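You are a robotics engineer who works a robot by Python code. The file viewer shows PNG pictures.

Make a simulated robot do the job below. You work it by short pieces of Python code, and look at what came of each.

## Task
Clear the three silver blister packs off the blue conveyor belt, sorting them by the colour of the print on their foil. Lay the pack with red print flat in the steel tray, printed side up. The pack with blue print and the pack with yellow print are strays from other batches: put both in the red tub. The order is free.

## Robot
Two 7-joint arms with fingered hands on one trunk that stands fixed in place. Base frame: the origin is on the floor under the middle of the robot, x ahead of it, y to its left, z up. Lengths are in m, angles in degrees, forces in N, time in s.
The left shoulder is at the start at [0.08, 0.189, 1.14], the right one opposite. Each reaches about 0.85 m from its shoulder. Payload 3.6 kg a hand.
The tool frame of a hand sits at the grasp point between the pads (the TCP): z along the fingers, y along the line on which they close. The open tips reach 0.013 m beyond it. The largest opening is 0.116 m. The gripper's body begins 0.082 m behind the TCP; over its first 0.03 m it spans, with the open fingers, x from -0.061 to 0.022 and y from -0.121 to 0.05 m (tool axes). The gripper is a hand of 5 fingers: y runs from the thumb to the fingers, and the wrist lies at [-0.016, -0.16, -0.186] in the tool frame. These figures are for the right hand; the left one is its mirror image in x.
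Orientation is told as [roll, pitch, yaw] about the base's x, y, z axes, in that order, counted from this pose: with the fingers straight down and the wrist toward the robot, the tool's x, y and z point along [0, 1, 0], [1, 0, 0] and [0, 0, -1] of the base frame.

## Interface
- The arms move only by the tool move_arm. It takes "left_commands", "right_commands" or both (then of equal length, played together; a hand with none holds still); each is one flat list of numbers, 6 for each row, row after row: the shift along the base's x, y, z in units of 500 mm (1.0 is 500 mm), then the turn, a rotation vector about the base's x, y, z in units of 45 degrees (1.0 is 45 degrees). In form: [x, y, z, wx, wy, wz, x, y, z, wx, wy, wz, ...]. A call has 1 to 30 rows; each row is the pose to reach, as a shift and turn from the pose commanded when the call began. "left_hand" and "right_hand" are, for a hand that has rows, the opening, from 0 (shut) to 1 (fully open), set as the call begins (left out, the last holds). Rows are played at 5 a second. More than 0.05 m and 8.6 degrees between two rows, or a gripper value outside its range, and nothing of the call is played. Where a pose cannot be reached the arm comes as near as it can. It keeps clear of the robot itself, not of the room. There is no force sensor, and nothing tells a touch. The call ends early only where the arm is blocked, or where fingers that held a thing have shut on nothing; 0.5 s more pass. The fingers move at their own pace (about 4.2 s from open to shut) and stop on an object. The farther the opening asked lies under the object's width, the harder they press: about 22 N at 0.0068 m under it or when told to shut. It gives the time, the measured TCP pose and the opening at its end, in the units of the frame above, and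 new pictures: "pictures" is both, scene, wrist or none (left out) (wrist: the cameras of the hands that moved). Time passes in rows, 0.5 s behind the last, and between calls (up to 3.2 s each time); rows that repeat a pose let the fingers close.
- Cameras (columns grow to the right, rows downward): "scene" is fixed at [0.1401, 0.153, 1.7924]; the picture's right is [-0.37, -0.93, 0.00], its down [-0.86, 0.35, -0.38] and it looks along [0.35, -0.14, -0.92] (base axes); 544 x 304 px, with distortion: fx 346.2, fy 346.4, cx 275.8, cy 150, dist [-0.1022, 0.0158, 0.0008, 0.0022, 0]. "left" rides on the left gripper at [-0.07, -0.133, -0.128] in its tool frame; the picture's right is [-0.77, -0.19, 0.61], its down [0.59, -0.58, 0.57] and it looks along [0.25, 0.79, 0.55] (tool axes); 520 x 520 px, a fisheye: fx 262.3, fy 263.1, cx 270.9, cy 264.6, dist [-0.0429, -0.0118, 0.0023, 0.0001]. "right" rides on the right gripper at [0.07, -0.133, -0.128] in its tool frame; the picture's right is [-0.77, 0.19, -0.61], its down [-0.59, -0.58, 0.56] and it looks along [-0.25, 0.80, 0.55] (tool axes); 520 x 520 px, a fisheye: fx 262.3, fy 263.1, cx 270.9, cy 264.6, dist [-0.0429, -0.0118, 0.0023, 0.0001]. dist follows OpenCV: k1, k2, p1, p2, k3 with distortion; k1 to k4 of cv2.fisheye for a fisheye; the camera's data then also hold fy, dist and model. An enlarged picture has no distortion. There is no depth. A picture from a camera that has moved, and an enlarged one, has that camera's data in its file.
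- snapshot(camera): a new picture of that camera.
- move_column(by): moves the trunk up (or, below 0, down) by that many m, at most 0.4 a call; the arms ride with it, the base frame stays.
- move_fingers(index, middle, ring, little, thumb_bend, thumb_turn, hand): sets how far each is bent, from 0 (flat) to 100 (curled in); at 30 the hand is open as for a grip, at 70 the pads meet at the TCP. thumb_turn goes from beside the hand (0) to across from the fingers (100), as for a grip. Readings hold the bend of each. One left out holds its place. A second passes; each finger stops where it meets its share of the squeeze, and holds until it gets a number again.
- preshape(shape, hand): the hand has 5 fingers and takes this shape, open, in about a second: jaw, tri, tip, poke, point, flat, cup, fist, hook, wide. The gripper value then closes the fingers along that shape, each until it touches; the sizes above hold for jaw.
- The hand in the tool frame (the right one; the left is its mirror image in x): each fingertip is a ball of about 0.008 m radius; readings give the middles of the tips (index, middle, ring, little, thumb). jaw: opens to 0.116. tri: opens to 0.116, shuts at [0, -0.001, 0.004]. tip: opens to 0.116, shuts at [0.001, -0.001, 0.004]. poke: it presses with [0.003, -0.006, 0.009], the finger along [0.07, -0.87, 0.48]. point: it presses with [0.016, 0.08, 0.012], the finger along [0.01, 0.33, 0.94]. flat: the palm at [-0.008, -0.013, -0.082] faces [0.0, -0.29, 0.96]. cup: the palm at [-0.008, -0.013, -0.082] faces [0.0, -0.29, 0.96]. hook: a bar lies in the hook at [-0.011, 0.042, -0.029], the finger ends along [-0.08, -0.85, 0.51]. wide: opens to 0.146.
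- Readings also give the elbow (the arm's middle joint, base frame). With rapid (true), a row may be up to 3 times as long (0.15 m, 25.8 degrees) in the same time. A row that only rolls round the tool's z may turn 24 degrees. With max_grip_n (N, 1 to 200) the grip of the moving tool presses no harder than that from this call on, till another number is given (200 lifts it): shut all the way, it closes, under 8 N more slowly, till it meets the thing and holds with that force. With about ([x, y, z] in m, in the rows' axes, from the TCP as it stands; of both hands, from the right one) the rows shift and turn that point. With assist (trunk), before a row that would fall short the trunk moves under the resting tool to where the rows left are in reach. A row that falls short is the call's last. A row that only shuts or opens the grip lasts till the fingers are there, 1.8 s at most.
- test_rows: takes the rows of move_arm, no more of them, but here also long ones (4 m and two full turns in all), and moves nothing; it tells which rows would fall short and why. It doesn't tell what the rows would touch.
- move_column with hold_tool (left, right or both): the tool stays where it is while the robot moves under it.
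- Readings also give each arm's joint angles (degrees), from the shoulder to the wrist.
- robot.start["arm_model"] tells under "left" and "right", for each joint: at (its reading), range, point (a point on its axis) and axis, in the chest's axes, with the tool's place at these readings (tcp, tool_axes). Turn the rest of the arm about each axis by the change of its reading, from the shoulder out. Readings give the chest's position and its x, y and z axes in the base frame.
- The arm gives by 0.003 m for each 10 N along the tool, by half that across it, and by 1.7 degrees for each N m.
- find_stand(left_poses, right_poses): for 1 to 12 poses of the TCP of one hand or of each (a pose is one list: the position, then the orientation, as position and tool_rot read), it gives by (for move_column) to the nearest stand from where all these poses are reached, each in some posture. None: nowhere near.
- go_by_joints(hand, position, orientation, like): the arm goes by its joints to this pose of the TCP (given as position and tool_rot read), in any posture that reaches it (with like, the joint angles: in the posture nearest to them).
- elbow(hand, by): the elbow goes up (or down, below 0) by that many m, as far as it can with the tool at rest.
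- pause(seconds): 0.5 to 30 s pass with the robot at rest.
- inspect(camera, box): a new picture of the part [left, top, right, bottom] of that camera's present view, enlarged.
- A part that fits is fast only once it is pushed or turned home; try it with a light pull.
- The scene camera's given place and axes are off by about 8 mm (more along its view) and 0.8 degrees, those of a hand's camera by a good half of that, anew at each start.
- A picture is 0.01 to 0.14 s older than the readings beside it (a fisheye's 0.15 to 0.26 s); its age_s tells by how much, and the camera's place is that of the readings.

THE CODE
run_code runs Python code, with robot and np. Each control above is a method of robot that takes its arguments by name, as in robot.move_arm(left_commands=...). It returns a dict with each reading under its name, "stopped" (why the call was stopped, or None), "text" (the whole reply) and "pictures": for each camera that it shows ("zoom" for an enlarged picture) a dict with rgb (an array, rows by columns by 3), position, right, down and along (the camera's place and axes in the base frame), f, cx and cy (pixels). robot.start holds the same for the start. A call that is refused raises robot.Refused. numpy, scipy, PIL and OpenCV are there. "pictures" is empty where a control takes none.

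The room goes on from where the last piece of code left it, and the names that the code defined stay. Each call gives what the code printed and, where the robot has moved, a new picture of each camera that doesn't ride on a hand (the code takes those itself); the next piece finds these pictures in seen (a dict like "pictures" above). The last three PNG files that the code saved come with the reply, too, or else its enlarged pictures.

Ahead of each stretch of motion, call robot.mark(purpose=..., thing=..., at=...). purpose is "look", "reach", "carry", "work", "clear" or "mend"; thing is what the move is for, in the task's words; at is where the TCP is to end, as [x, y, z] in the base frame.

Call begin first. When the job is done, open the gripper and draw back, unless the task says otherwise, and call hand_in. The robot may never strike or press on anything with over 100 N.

Request:
begin()

```text
The code runs in /workdir/runs/start0.
t: 0.0
left_position: [0.5279, 0.2818, 1.1871]
left_tool_rot: [0.0, -0.1, 0.0]
left_opening: 0.1155
left_shape: jaw
left_bend: [30.0, 30.0, 30.0, 30.0, 30.0, 98.0]
left_fingertips: [[-0.0087, 0.0657, 0.0054], [0.0099, 0.0669, 0.0049], [0.0279, 0.0661, -0.0005], [0.0441, 0.0658, -0.0198], [0.0002, -0.0668, 0.0037]]
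left_joint angles: [67.0, 63.3, 4.4, 111.6, 61.8, -114.9, 33.0]
left_elbow: [0.2893, 0.4225, 1.1244]
right_position: [0.545, -0.2406, 1.1691]
right_tool_rot: [0.1, 0.0, 0.0]
right_opening: 0.1159
right_shape: jaw
right_bend: [30.0, 30.0, 30.0, 30.0, 30.0, 98.0]
right_fingertips: [[0.0094, 0.0661, 0.005], [-0.01, 0.066, 0.0046], [-0.0278, 0.0658, 0.0], [-0.0436, 0.066, -0.0207], [0.0008, -0.0667, 0.0045]]
right_joint angles: [70.7, 67.9, -9.7, 113.4, 65.2, -105.6, 42.6]
right_elbow: [0.2843, -0.4271, 1.1455]
trunk travel left (down, up): [-0.326, 0.436]
chest position: [0.0415, -0.0, 1.1331]
chest axes: [[0.9907, -0.0002, -0.136], [0.0002, 1.0, 0.0], [0.136, 0.0, 0.9907]]
at 0 s; pictures: scene
```

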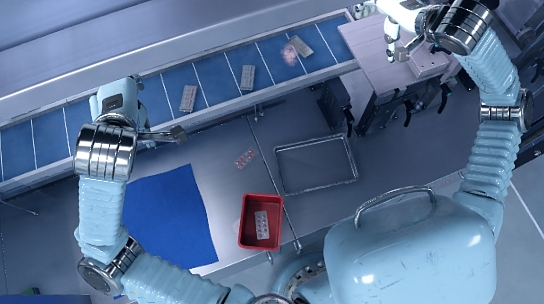

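```python
print(robot.start.keys())
for k,v in robot.start.items():
    if k not in('pictures','text'): print(k,v)
p=robot.start['pictures']['scene']; print({k:v for k,v in p.items() if k!='rgb'})
from PIL import Image
z1=robot.inspect(camera='scene',box=[150,20,350,132])
z2=robot.inspect(camera='scene',box=[190,120,400,260])
z3=robot.inspect(camera='scene',box=[0,0,544,304])
print(z1['text']); print({k:v for k,v in z1['pictures']['zoom'].items() if k!='rgb'}, z1['pictures']['zoom']['rgb'].shape)
```

```text
dict_keys(['stopped', 'text', 't', 'left_position', 'left_tool_rot', 'left_opening', 'left_shape', 'left_bend', 'left_fingertips', 'left_joint angles', 'left_elbow', 'right_position', 'right_tool_rot', 'right_opening', 'right_shape', 'right_bend', 'right_fingertips', 'right_joint angles', 'right_elbow', 'trunk travel left (down, up)', 'chest position', 'chest axes', 'pictures', 'arm_model'])
stopped None
t 0.0
left_position [0.5279, 0.2818, 1.1871]
left_tool_rot [0.0, -0.1, 0.0]
left_opening 0.1155
left_shape jaw
left_bend [30.0, 30.0, 30.0, 30.0, 30.0, 98.0]
left_fingertips [[-0.0087, 0.0657, 0.0054], [0.0099, 0.0669, 0.0049], [0.0279, 0.0661, -0.0005], [0.0441, 0.0658, -0.0198], [0.0002, -0.0668, 0.0037]]
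left_joint angles [67.0, 63.3, 4.4, 111.6, 61.8, -114.9, 33.0]
left_elbow [0.2893, 0.4225, 1.1244]
right_position [0.545, -0.2406, 1.1691]
right_tool_rot [0.1, 0.0, 0.0]
right_opening 0.1159
right_shape jaw
right_bend [30.0, 30.0, 30.0, 30.0, 30.0, 98.0]
right_fingertips [[0.0094, 0.0661, 0.005], [-0.01, 0.066, 0.0046], [-0.0278, 0.0658, 0.0], [-0.0436, 0.066, -0.0207], [0.0008, -0.0667, 0.0045]]
right_joint angles [70.7, 67.9, -9.7, 113.4, 65.2, -105.6, 42.6]
right_elbow [0.2843, -0.4271, 1.1455]
trunk travel left (down, up) [-0.326, 0.436]
chest position [0.0415, -0.0, 1.1331]
chest axes [[0.9907, -0.0002, -0.136], [0.0002, 1.0, 0.0], [0.136, 0.0, 0.9907]]
arm_model {'left': {'at': [67.01, 63.26, 4.42, 111.63, 61.79, -114.94, 33.0], 'range': [[-66.0, 170.0], [-23.0, 147.0], [-147.0, 147.0], [2.0, 144.0], [-164.0, 164.0], [-115.0, 115.0], [-172.0, 172.0]], 'point': [[0.0196, 0.1246, 0.0001], [0.0381, 0.189, 0.0118], [0.0979, 0.2609, 0.0075], [0.2472, 0.422, 0.0242], [0.2754, 0.3949, 0.1125], [0.2908, 0.2982, 0.2821], [0.3363, 0.2982, 0.2512]], 'axis': [[0.0001, -0.9553, -0.2955], [0.3903, -0.2721, 0.8796], [-0.6387, -0.7681, 0.0458], [0.6913, -0.5989, -0.4043], [-0.0787, 0.4938, -0.866], [-0.3062, -0.8387, -0.4504], [-0.8271, 0.0001, 0.5621]], 'slides': [False, False, False, False, False, False, False], 'tcp': [0.4747, 0.282, 0.1193], 'tool_axes': [[0.0, 1.0, -0.0001], [0.9907, 0.0, 0.1358], [0.1358, -0.0001, -0.9907]]}, 'right': {'at': [70.67, 67.87, -9.73, 113.42, 65.16, -105.63, 42.64], 'range': [[-66.0, 170.0], [-23.0, 147.0], [-147.0, 147.0], [2.0, 144.0], [-164.0, 164.0], [-115.0, 115.0], [-172.0, 172.0]], 'point': [[0.0196, -0.1246, 0.0001], [0.0385, -0.1887, 0.0129], [0.0945, -0.2636, 0.0156], [0.2382, -0.428, 0.0456], [0.2755, -0.385, 0.1237], [0.3097, -0.2572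, 0.2681], [0.3552, -0.2572, 0.2372]], 'axis': [[-0.0001, -0.9553, 0.2955], [-0.3307, -0.2788, -0.9016], [0.5979, -0.8011, 0.0284], [-0.6637, -0.4749, 0.5779], [0.1748, 0.6528, 0.7371], [0.3812, -0.7351, 0.5606], [0.8272, 0.0003, -0.562]], 'slides': [False, False, False, False, False, False, False], 'tcp': [0.4937, -0.2409, 0.1052], 'tool_axes': [[-0.0006, 1.0, -0.0003], [0.9907, 0.0007, 0.1359], [0.1359, -0.0002, -0.9907]]}}
{'position': array([0.1401, 0.153 , 1.7924]), 'right': array([-0.3733, -0.9277,  0.    ]), 'down': array([-0.8575,  0.3451, -0.3816]), 'along': array([ 0.354 , -0.1424, -0.9243]), 'f': 346.2, 'cx': 275.8, 'cy': 150.0, 'fy': 346.4, 'dist': array([-0.1022,  0.0158,  0.0008,  0.0022,  0.    ]), 'model': 'radial', 'age_s': 0.039}
2.65 times; it has an f, cx and cy of its own
{'position': array([0.1401, 0.153 , 1.7924]), 'right': array([-0.3733, -0.9277,  0.    ]), 'down': array([-0.8575,  0.3451, -0.3816]), 'along': array([ 0.354 , -0.1424, -0.9243]), 'f': 916.2, 'cx': 344.1, 'cy': 354.9, 'age_s': 0.039} (307, 544, 3)
at 0 s; pictures: 002_zoom.png, 003_zoom.png, 004_zoom.png
```

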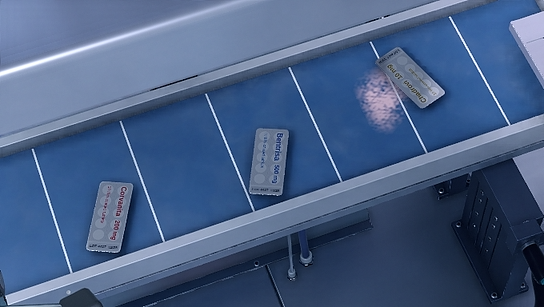

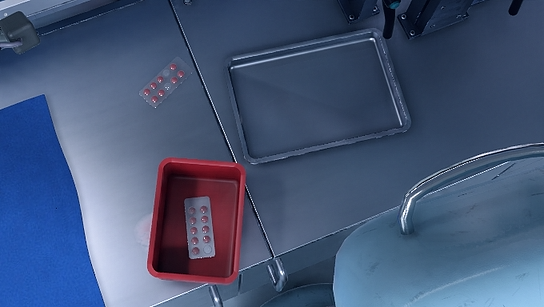

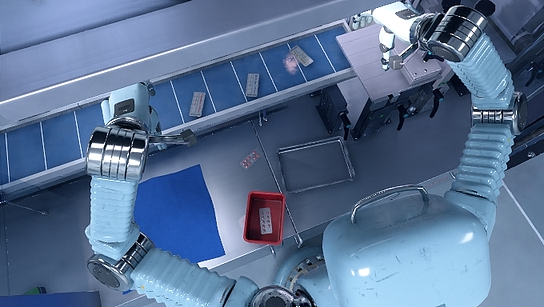

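```python
import cv2
def sv(pic,name,s=1):
    im=Image.fromarray(pic['rgb'])
    if s!=1: im=im.resize((int(im.width*s),int(im.height*s)),Image.LANCZOS)
    im.save(name)
L0=robot.snapshot(camera='left')['pictures']['left']
R0=robot.snapshot(camera='right')['pictures']['right']
S0=robot.snapshot(camera='scene')['pictures']['scene']
sv(L0,'L0.png',2); sv(R0,'R0.png',2); sv(S0,'S0.png',3)
for p in (L0,R0): print({k:v for k,v in p.items() if k!='rgb'})
```

```text
{'position': array([0.3954, 0.2133, 1.3136]), 'right': array([-0.1857, -0.7694, -0.6111]), 'down': array([-0.5782,  0.5884, -0.5652]), 'along': array([ 0.7945,  0.2483, -0.5542]), 'f': 262.3, 'cx': 270.9, 'cy': 264.6, 'fy': 263.1, 'dist': array([-0.0429, -0.0118,  0.0023,  0.0001]), 'model': 'fisheye', 'age_s': 0.165}
{'position': array([ 0.4124, -0.1716,  1.2989]), 'right': array([ 0.1862, -0.7686,  0.6119]), 'down': array([-0.5776, -0.5895, -0.5646]), 'along': array([ 0.7948, -0.2483, -0.5538]), 'f': 262.3, 'cx': 270.9, 'cy': 264.6, 'fy': 263.1, 'dist': array([-0.0429, -0.0118,  0.0023,  0.0001]), 'model': 'fisheye', 'age_s': 0.204}
at 0 s; pictures: L0.png, R0.png, S0.png
```

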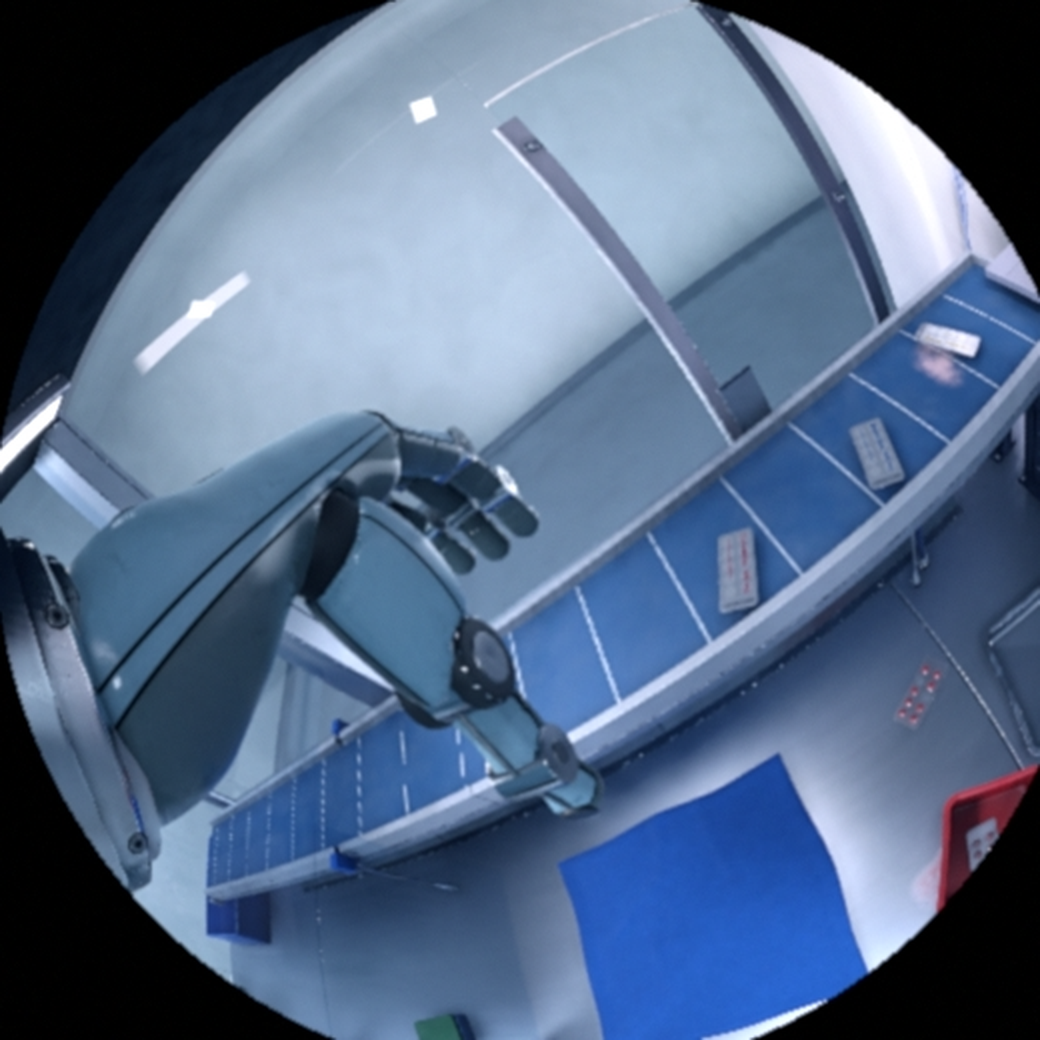

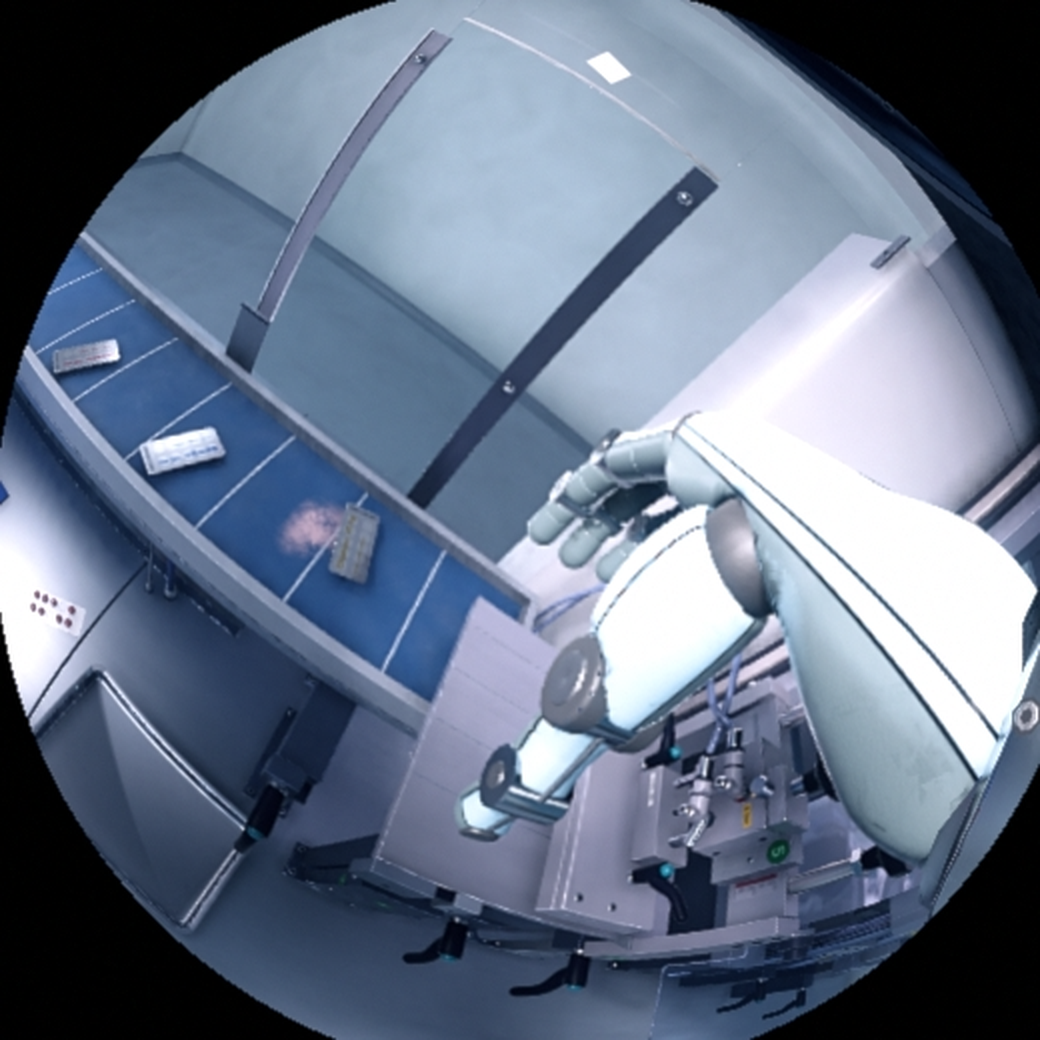

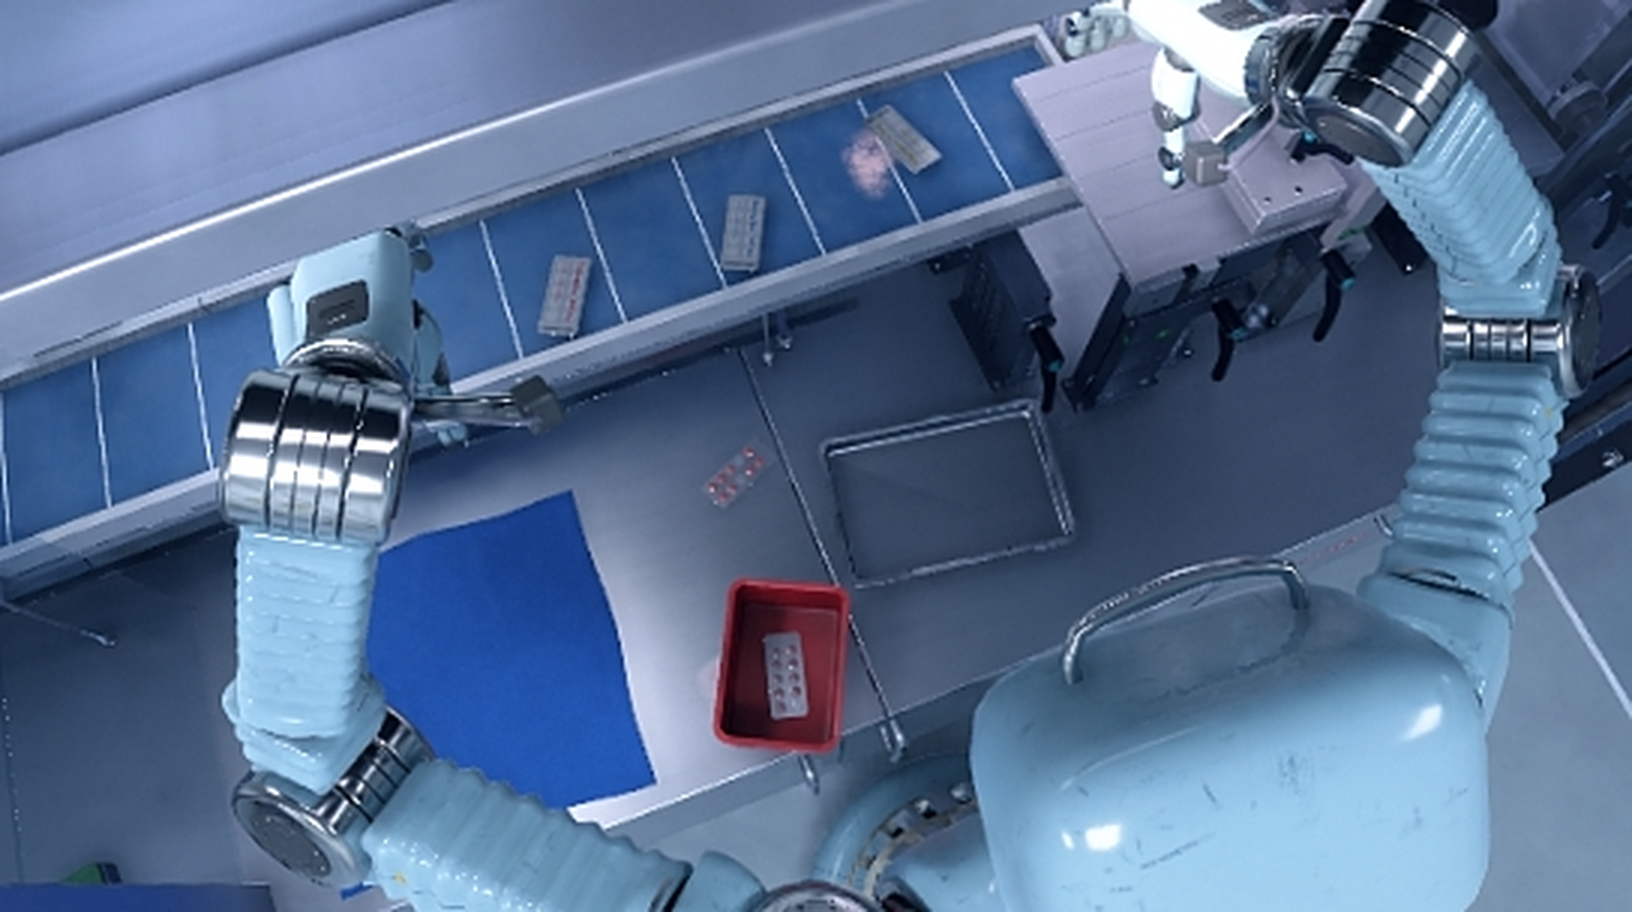

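```python
def ray(p,u,v):
    fx=p['f']; fy=p.get('fy',fx)
    m=p.get('model')
    pt=np.array([[[u,v]]],float)
    K=np.array([[fx,0,p['cx']],[0,fy,p['cy']],[0,0,1]])
    if m=='fisheye': x,y=cv2.fisheye.undistortPoints(pt,K,np.array(p['dist'],float))[0,0]
    elif m=='radial': x,y=cv2.undistortPointsIter(pt,K,np.array(p['dist'],float),None,None,(3,100,1e-9))[0,0] if hasattr(cv2,'undistortPointsIter') else cv2.undistortPoints(pt,K,np.array(p['dist'],float))[0,0]
    else: x,y=(u-p['cx'])/fx,(v-p['cy'])/fy
    d=x*np.array(p['right'])+y*np.array(p['down'])+np.array(p['along'])
    return np.array(p['position'],float),d/np.linalg.norm(d)
def proj(p,X):
    X=np.atleast_2d(np.array(X,float))-np.array(p['position'])
    c=np.stack([X@np.array(p['right']),X@np.array(p['down']),X@np.array(p['along'])],1)
    fx=p['f']; fy=p.get('fy',fx); m=p.get('model')
    K=np.array([[fx,0,p['cx']],[0,fy,p['cy']],[0,0,1]])
    if m=='fisheye': return cv2.fisheye.projectPoints(c[None],np.zeros(3),np.zeros(3),K,np.array(p['dist'],float))[0][0]
    if m=='radial': return cv2.projectPoints(c,np.zeros(3),np.zeros(3),K,np.array(p['dist'],float))[0][:,0]
    return np.stack([c[:,0]/c[:,2]*fx+p['cx'],c[:,1]/c[:,2]*fy+p['cy']],1)
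def tri(rays):
    A=np.zeros((3,3));b=np.zeros(3)
    for o,d in rays:
        M=np.eye(3)-np.outer(d,d);A+=M;b+=M@o
    X=np.linalg.solve(A,b)
    return X,[float(np.linalg.norm(np.cross(X-o,d))) for o,d in rays]
def onz(p,u,v,z):
    o,d=ray(p,u,v); return o+d*(z-o[2])/d[2]
def zoom(cam,c,hw,hh=None):
    hh=hh or hw
    return robot.inspect(camera=cam,box=[int(c[0]-hw),int(c[1]-hh),int(c[0]+hw),int(c[1]+hh)])['pictures']['zoom']
np.set_printoptions(precision=4,suppress=True)
for n,s,l,r in [('red',(565/3,296/3),(738/2,570/2),(87/2,357/2)),('blue',(744/3,233/3),(877/2,453/2),(183/2,451/2)),('yel',(904/3,139/3),(949/2,340/2),(355/2,544/2))]:
    print(n,tri([ray(S0,*s),ray(L0,*l),ray(R0,*r)]),tri([ray(L0,*l),ray(R0,*r)]))
ZS={n:zoom('scene',c,45,25) for n,c in [('red',(188,99)),('blue',(248,78)),('yel',(301,46))]}
for n in ZS: sv(ZS[n],f'zs_{n}.png',2)
```

```text
red (array([0.7016, 0.203 , 0.9323]), [0.012411107069167475, 0.006635080749474713, 0.008617572727029999]) (array([0.7009, 0.2094, 0.9254]), [0.0037151718105658663, 0.003715171810565747])
blue (array([0.7041, 0.0218, 0.9328]), [0.013582122797860436, 0.006902375098417804, 0.010101382718913884]) (array([0.7026, 0.0278, 0.9275]), [0.004798034864631448, 0.00479803486463178])
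yel (array([ 0.7554, -0.169 ,  0.9273]), [0.015619774510335896, 0.005705200689296329, 0.013089062888657944]) (array([ 0.7507, -0.161 ,  0.9258]), [0.0058869683002602605, 0.005886968300260486])
at 0 s; pictures: zs_red.png, zs_blue.png, zs_yel.png
```

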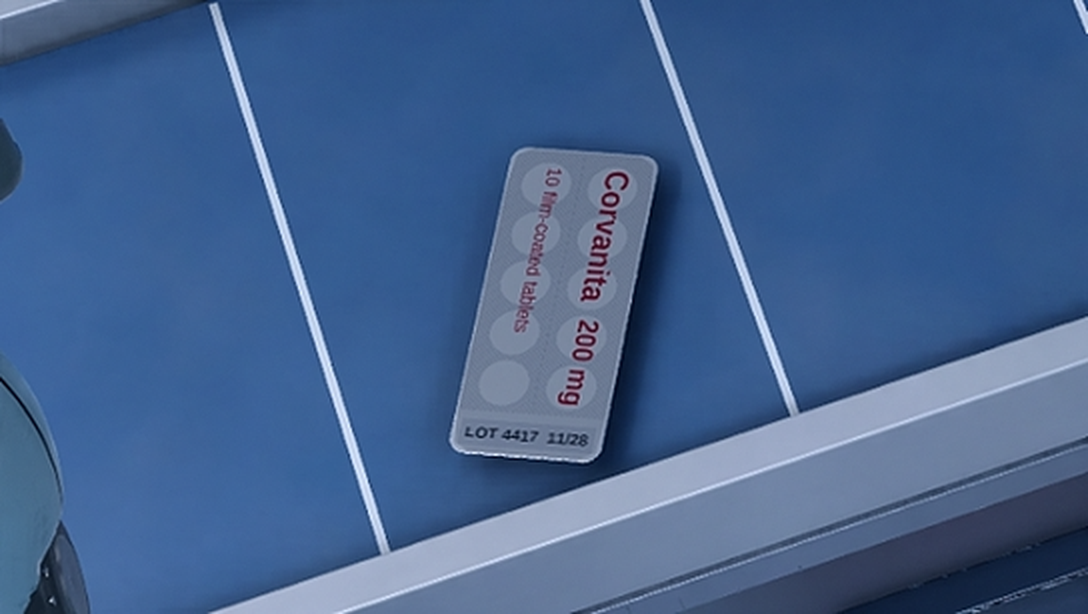

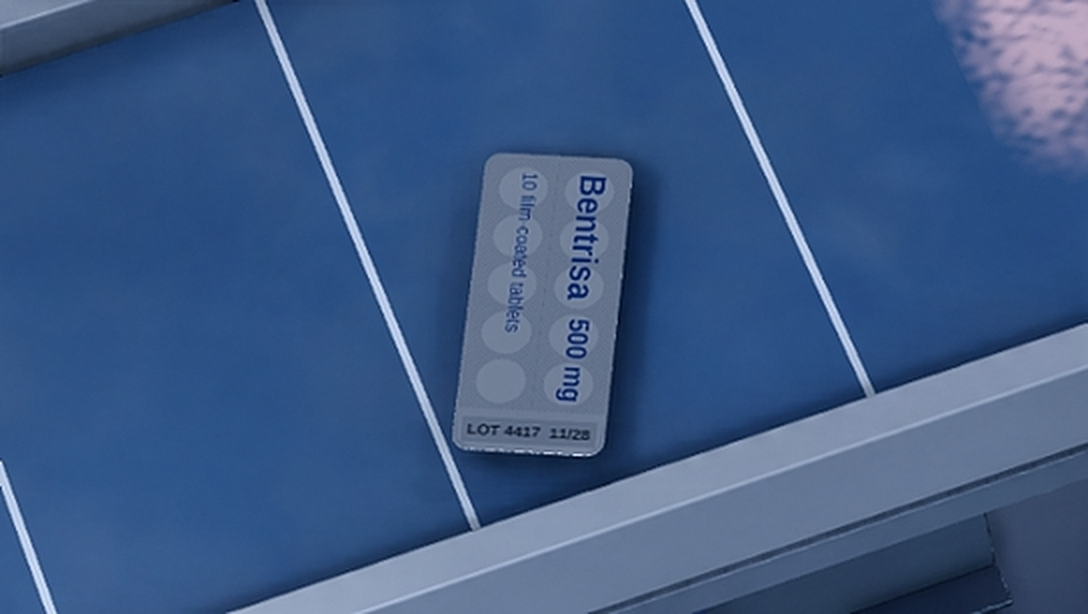

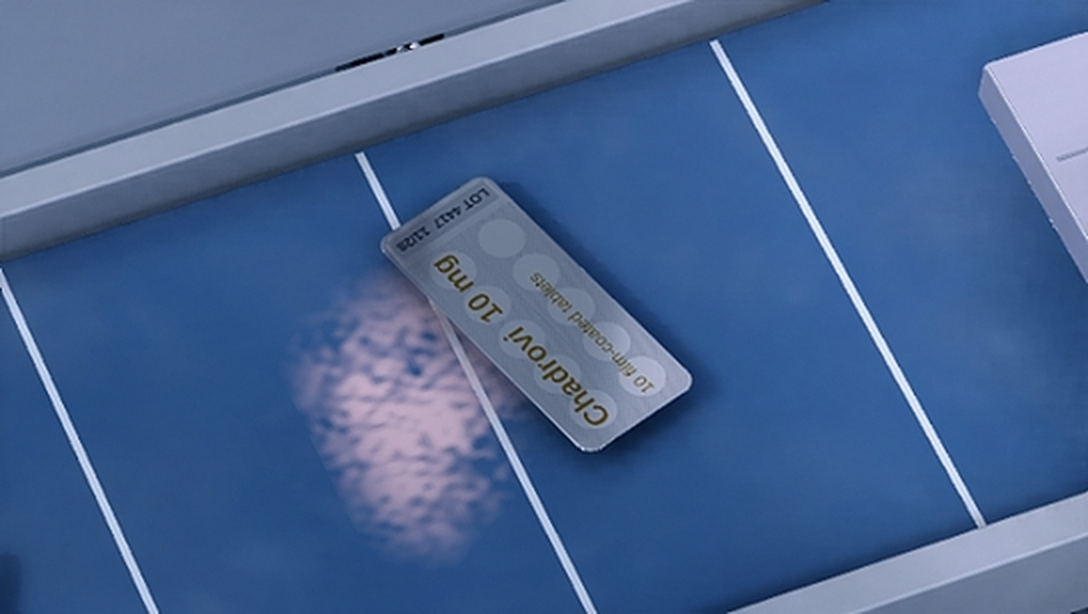

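```python
ZL={n:zoom('left',c,43) for n,c in [('red',(369,285)),('blue',(438,226)),('yel',(474,170))]}
for n in ZL: sv(ZL[n],f'zl_{n}.png',2); print({k:v for k,v in ZL[n].items() if k!='rgb'},ZL[n]['rgb'].shape)
```

```text
{'position': array([0.3954, 0.2133, 1.3136]), 'right': array([-0.1857, -0.7694, -0.6111]), 'down': array([-0.5782,  0.5884, -0.5652]), 'along': array([ 0.7945,  0.2483, -0.5542]), 'f': 1268.3, 'cx': -271.5, 'cy': 144.2, 'age_s': 0.165} (520, 520, 3)
{'position': array([0.3954, 0.2133, 1.3136]), 'right': array([-0.1857, -0.7694, -0.6111]), 'down': array([-0.5782,  0.5884, -0.5652]), 'along': array([ 0.7945,  0.2483, -0.5542]), 'f': 805.0, 'cx': -417.4, 'cy': 432.3, 'age_s': 0.165} (520, 520, 3)
{'position': array([0.3954, 0.2133, 1.3136]), 'right': array([-0.1857, -0.7694, -0.6111]), 'down': array([-0.5782,  0.5884, -0.5652]), 'along': array([ 0.7945,  0.2483, -0.5542]), 'f': 272.3, 'cx': -64.2, 'cy': 583.8, 'age_s': 0.165} (520, 520, 3)
at 0 s; pictures: zl_red.png, zl_blue.png, zl_yel.png
```

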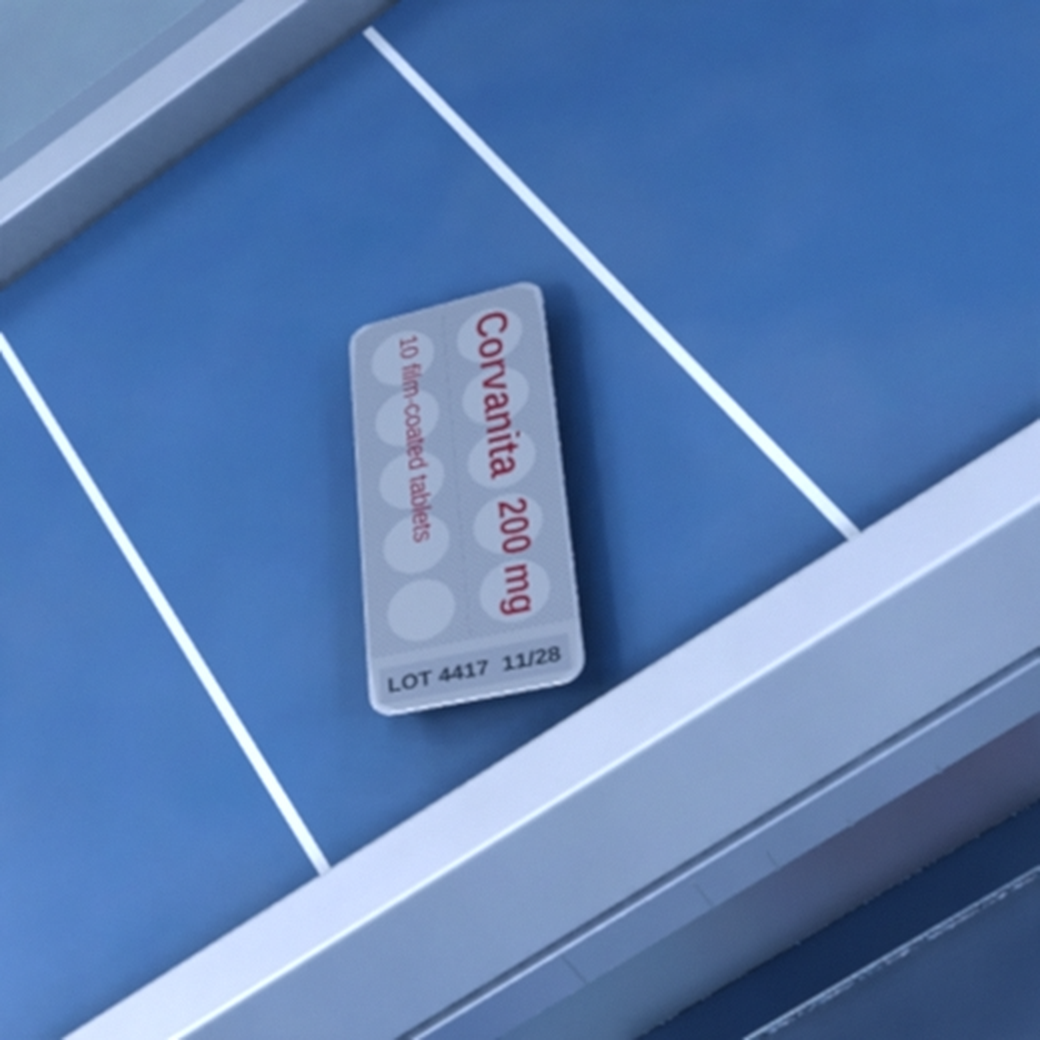

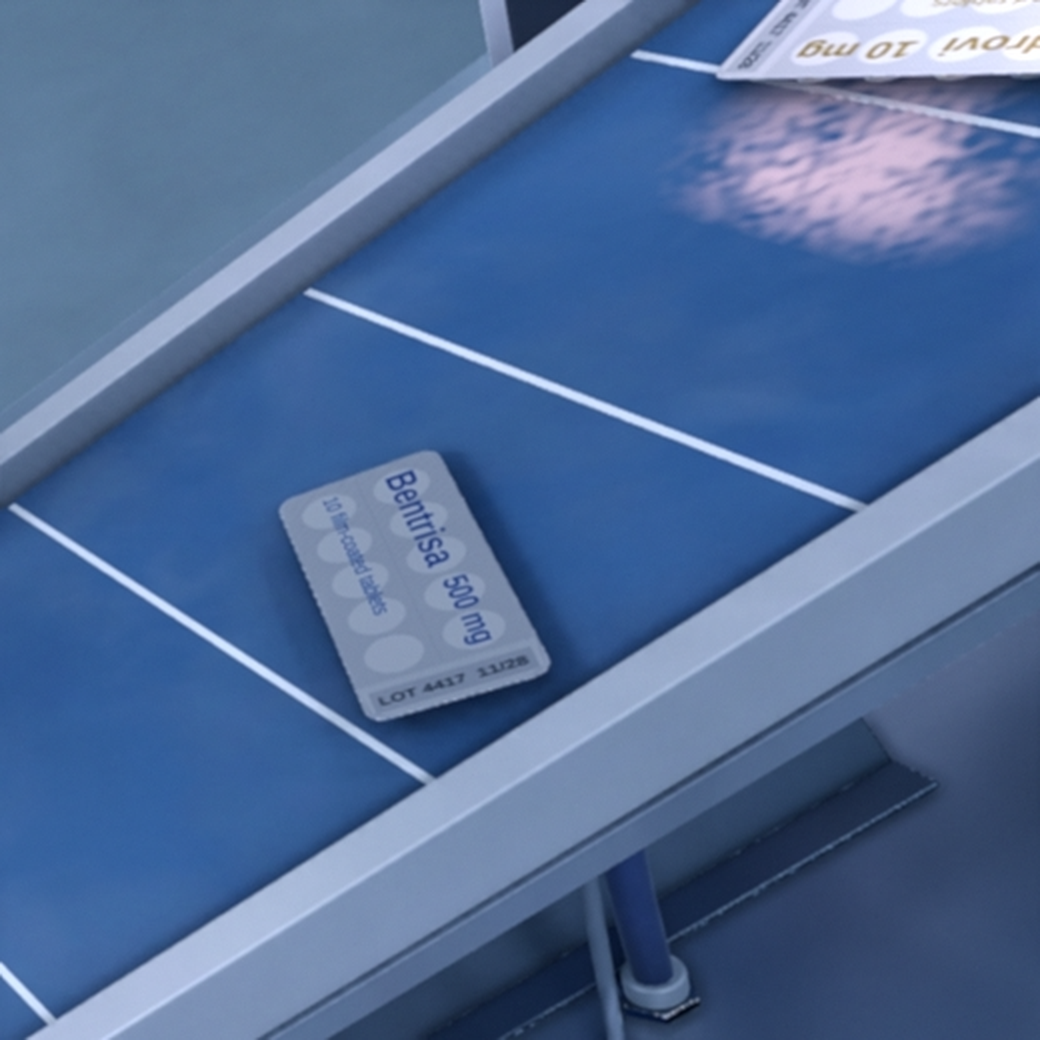

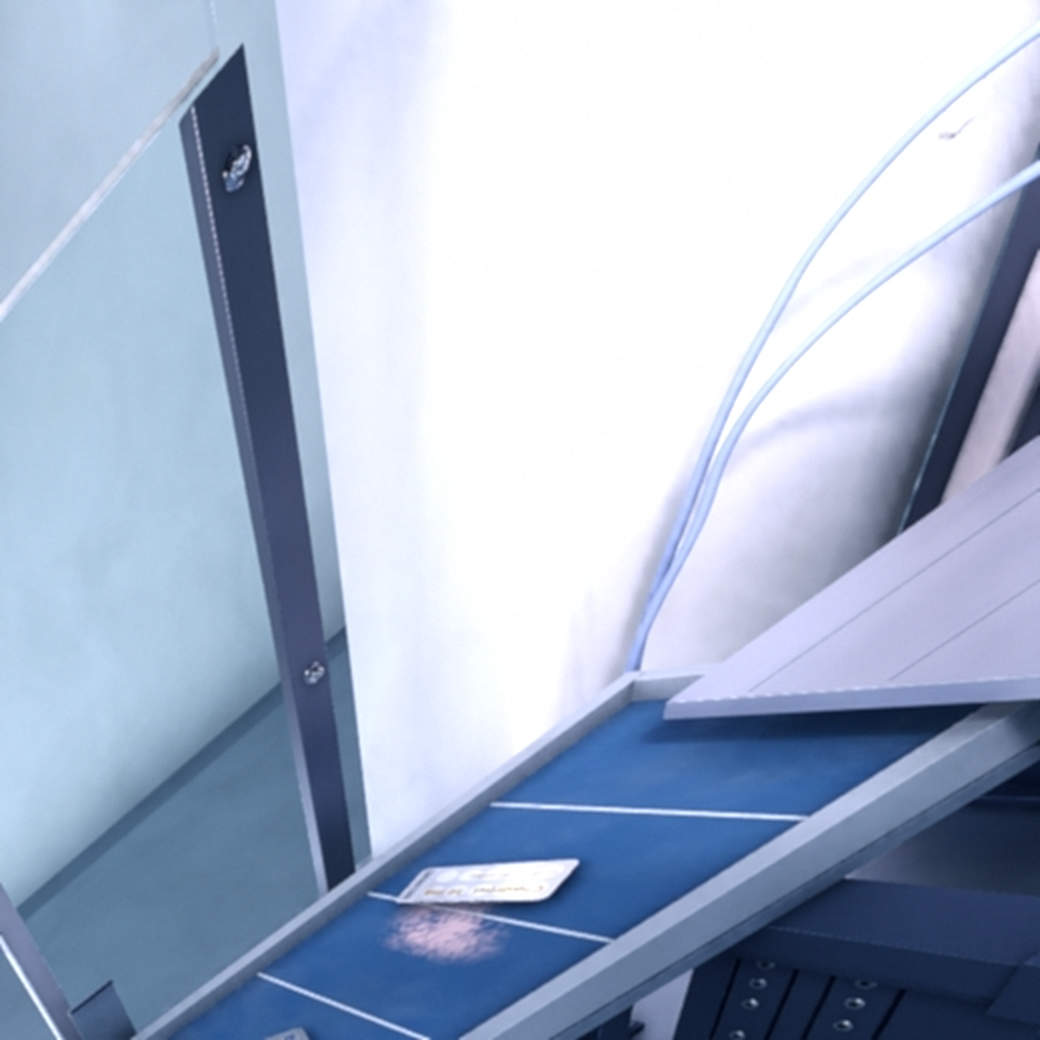

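```python
ZR={n:zoom('right',c,43) for n,c in [('red',(44,178)),('blue',(92,226)),('yel',(177,272))]}
for n in ZR: sv(ZR[n],f'zr_{n}.png',2); print({k:v for k,v in ZR[n].items() if k!='rgb'},ZR[n]['rgb'].shape)
```

```text
{'position': array([ 0.4124, -0.1716,  1.2989]), 'right': array([ 0.1862, -0.7686,  0.6119]), 'down': array([-0.5776, -0.5895, -0.5646]), 'along': array([ 0.7948, -0.2483, -0.5538]), 'f': 268.9, 'cx': 576.3, 'cy': 576.3, 'age_s': 0.204} (520, 520, 3)
{'position': array([ 0.4124, -0.1716,  1.2989]), 'right': array([ 0.1862, -0.7686,  0.6119]), 'down': array([-0.5776, -0.5895, -0.5646]), 'along': array([ 0.7948, -0.2483, -0.5538]), 'f': 723.7, 'cx': 939.0, 'cy': 423.2, 'age_s': 0.204} (520, 520, 3)
{'position': array([ 0.4124, -0.1716,  1.2989]), 'right': array([ 0.1862, -0.7686,  0.6119]), 'down': array([-0.5776, -0.5895, -0.5646]), 'along': array([ 0.7948, -0.2483, -0.5538]), 'f': 1308.6, 'cx': 777.8, 'cy': 217.2, 'age_s': 0.204} (520, 520, 3)
at 0 s; pictures: zr_red.png, zr_blue.png, zr_yel.png
```

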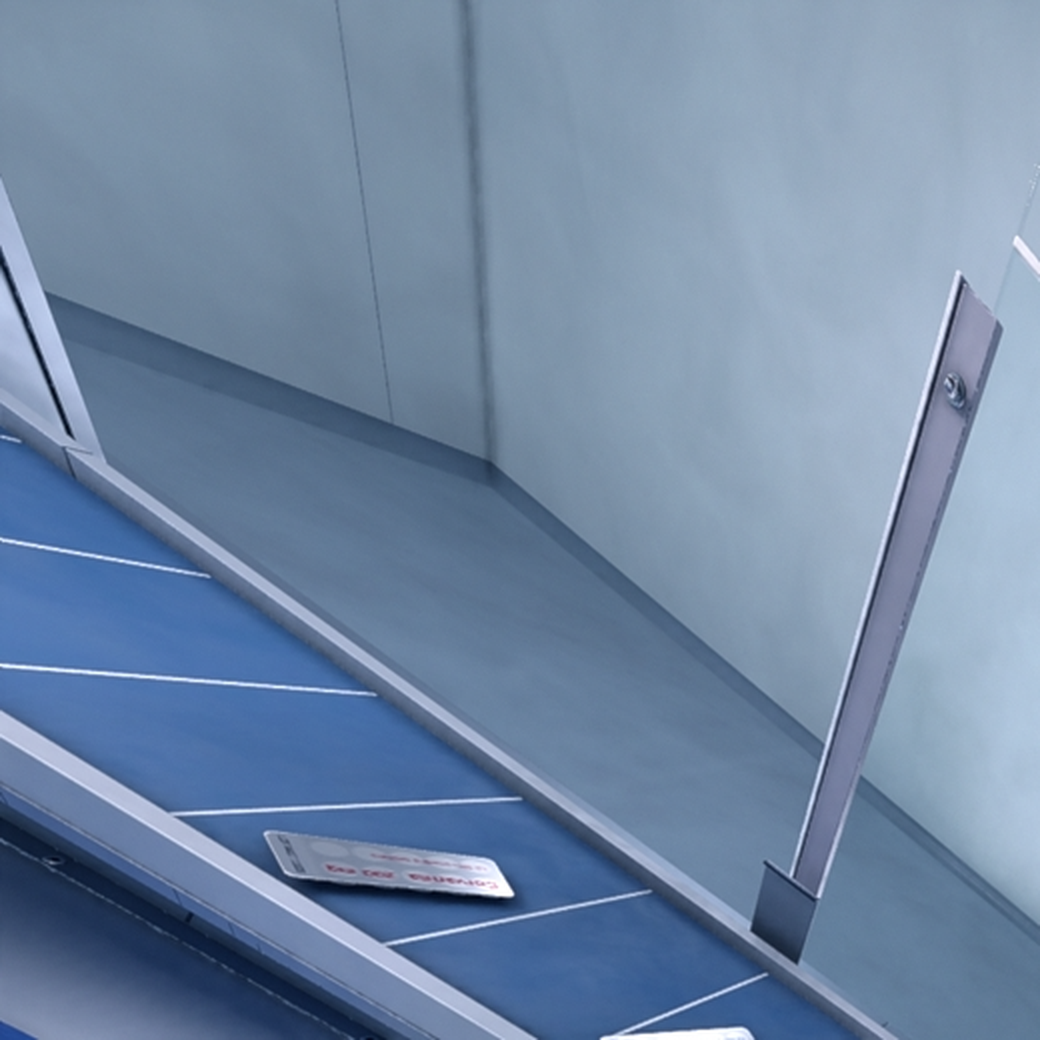

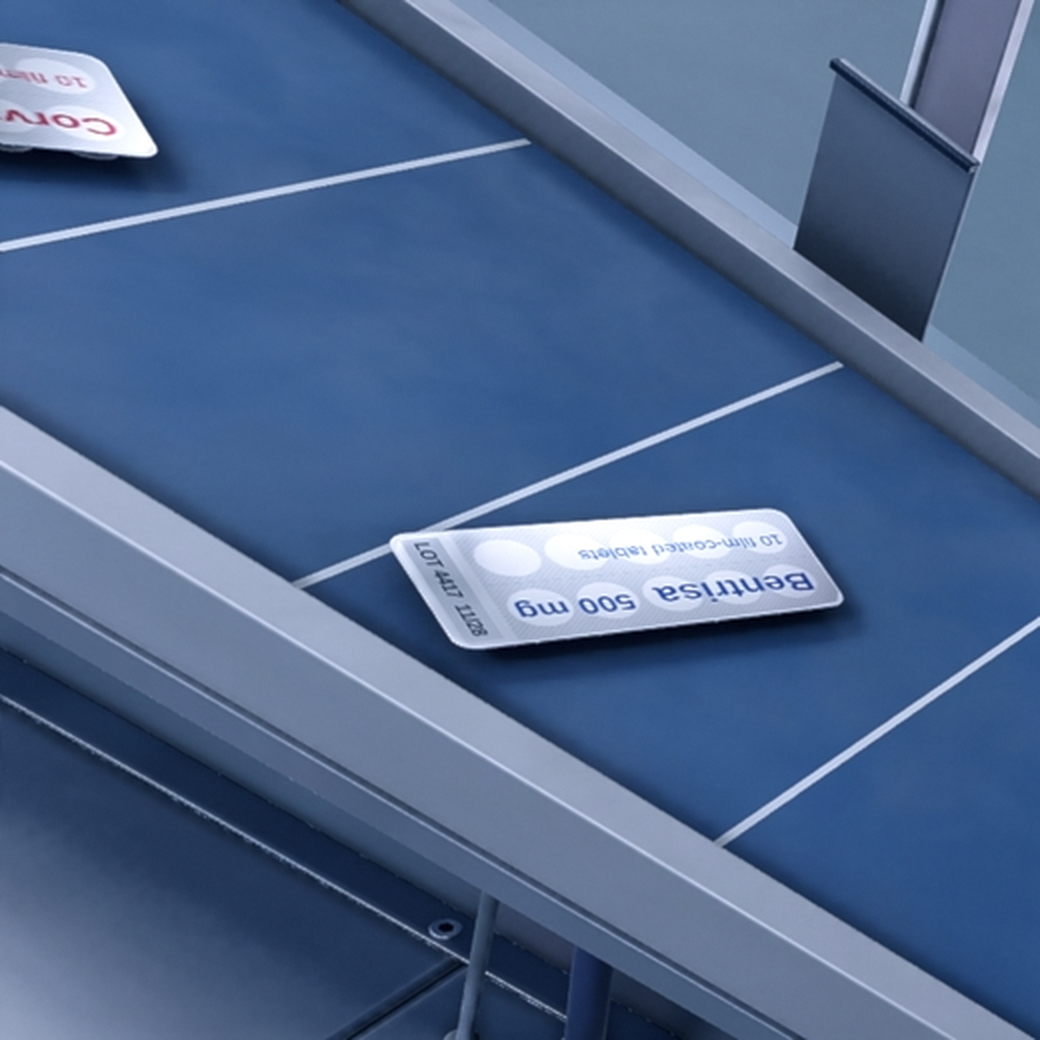

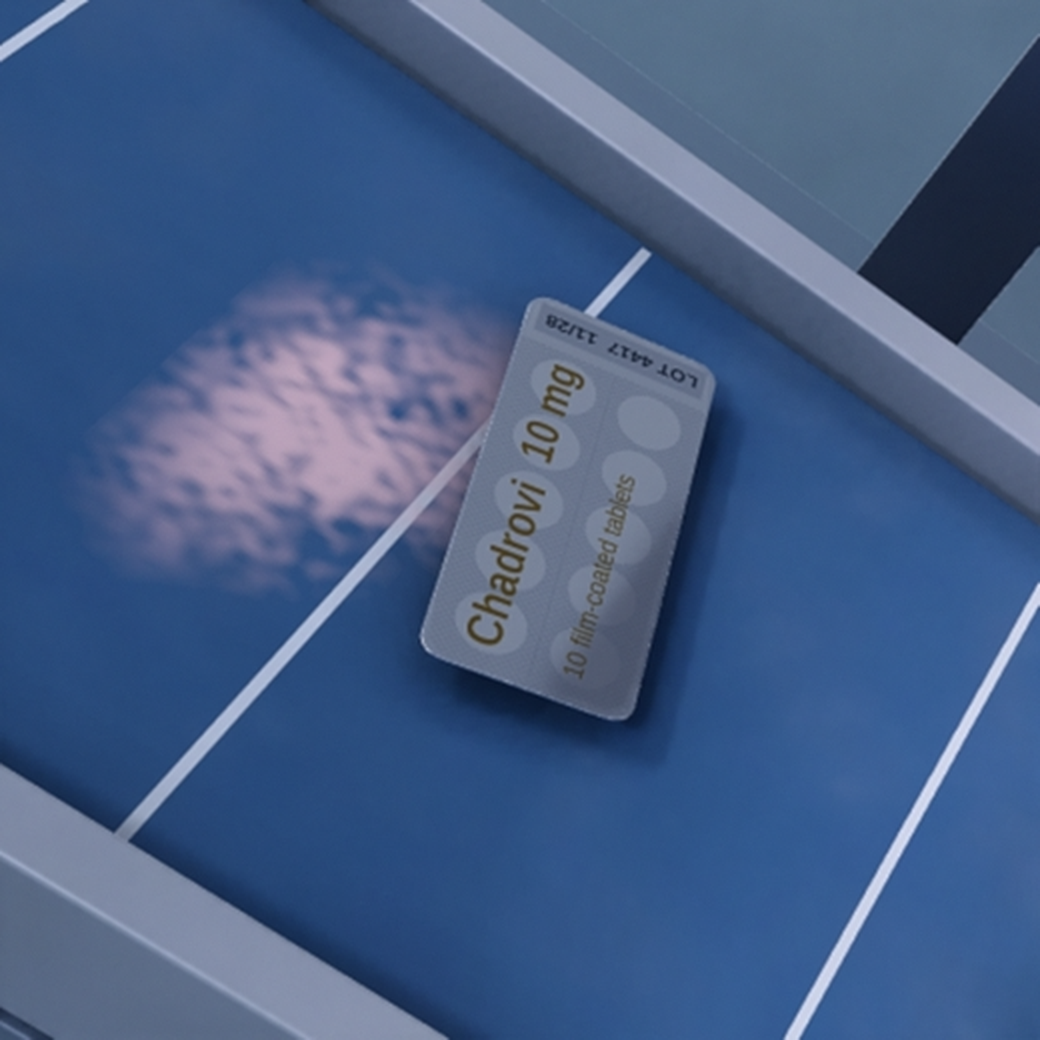

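```python
ZS['tray']=zoom('scene',(316,165),68,38); ZS['tub']=zoom('scene',(261,221),62,35); ZS['mid']=zoom('scene',(230,145),75,42)
for n in ('tray','tub','mid'): sv(ZS[n],f'zs_{n}.png',2)
```

```text
at 0 s; pictures: zs_tray.png, zs_tub.png, zs_mid.png
```

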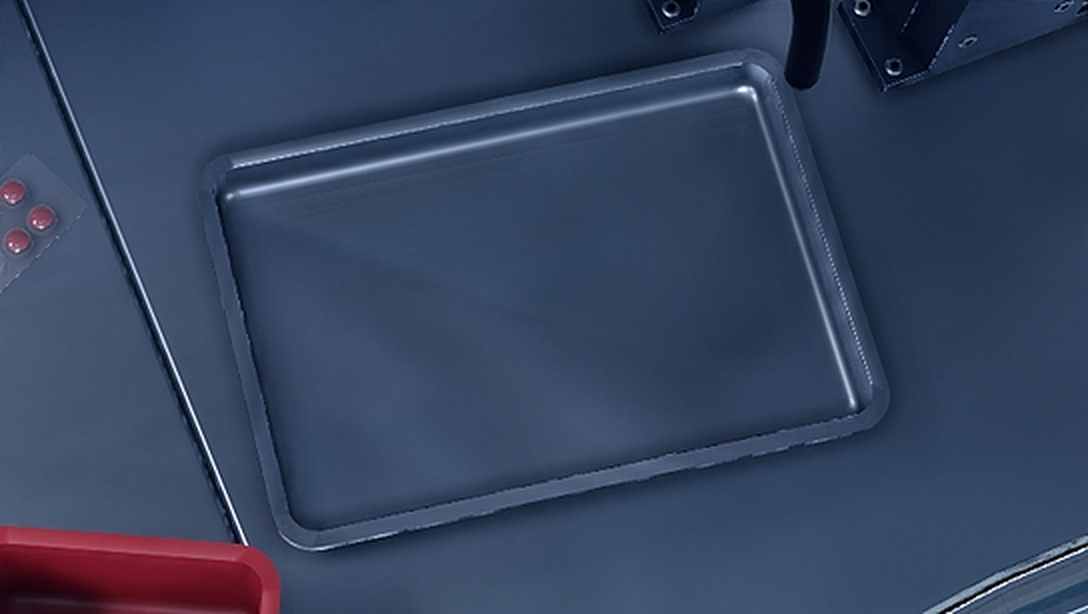

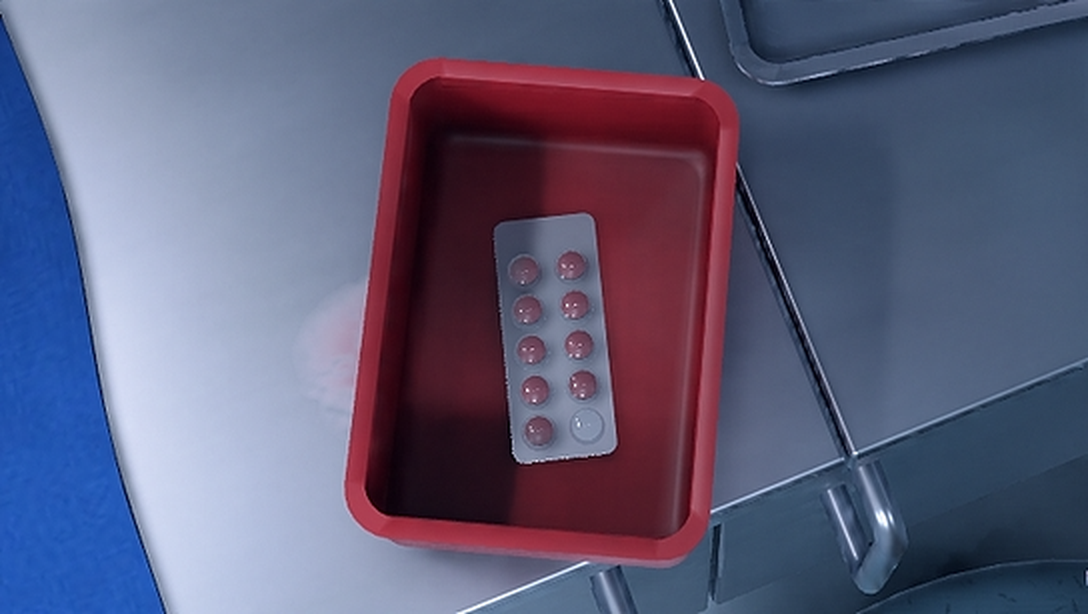

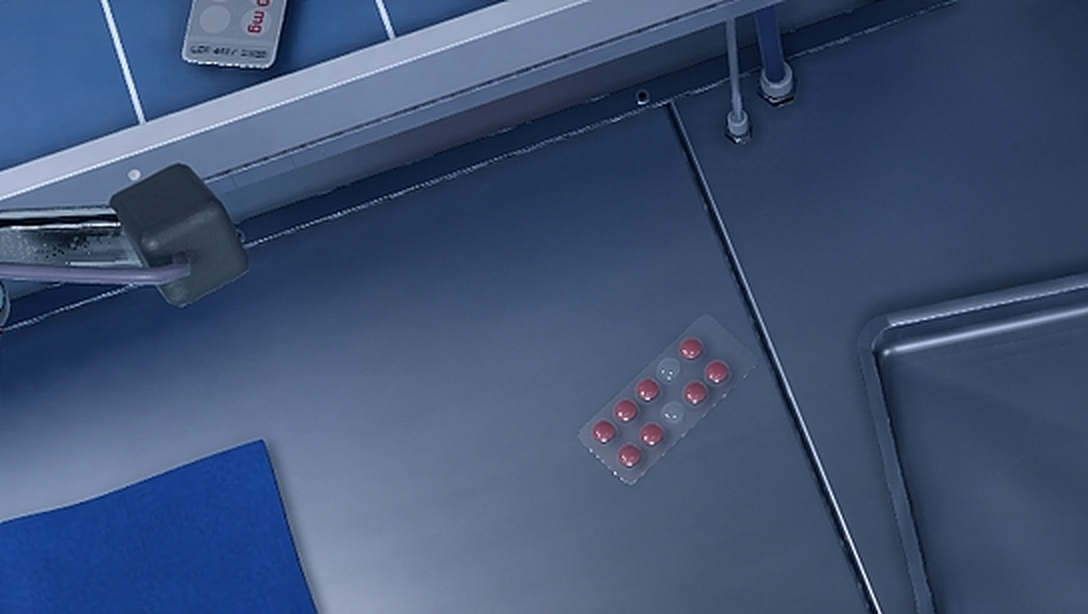

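```python
ZL['tub']=zoom('left',(486,420),28,40); ZL['mid']=zoom('left',(470,335),35); ZL['yel2']=zoom('left',(474,170),22)
for n in ('tub','mid','yel2'): sv(ZL[n],f'zl_{n}.png',2)
```

```text
at 0 s; pictures: zl_tub.png, zl_mid.png, zl_yel2.png
```

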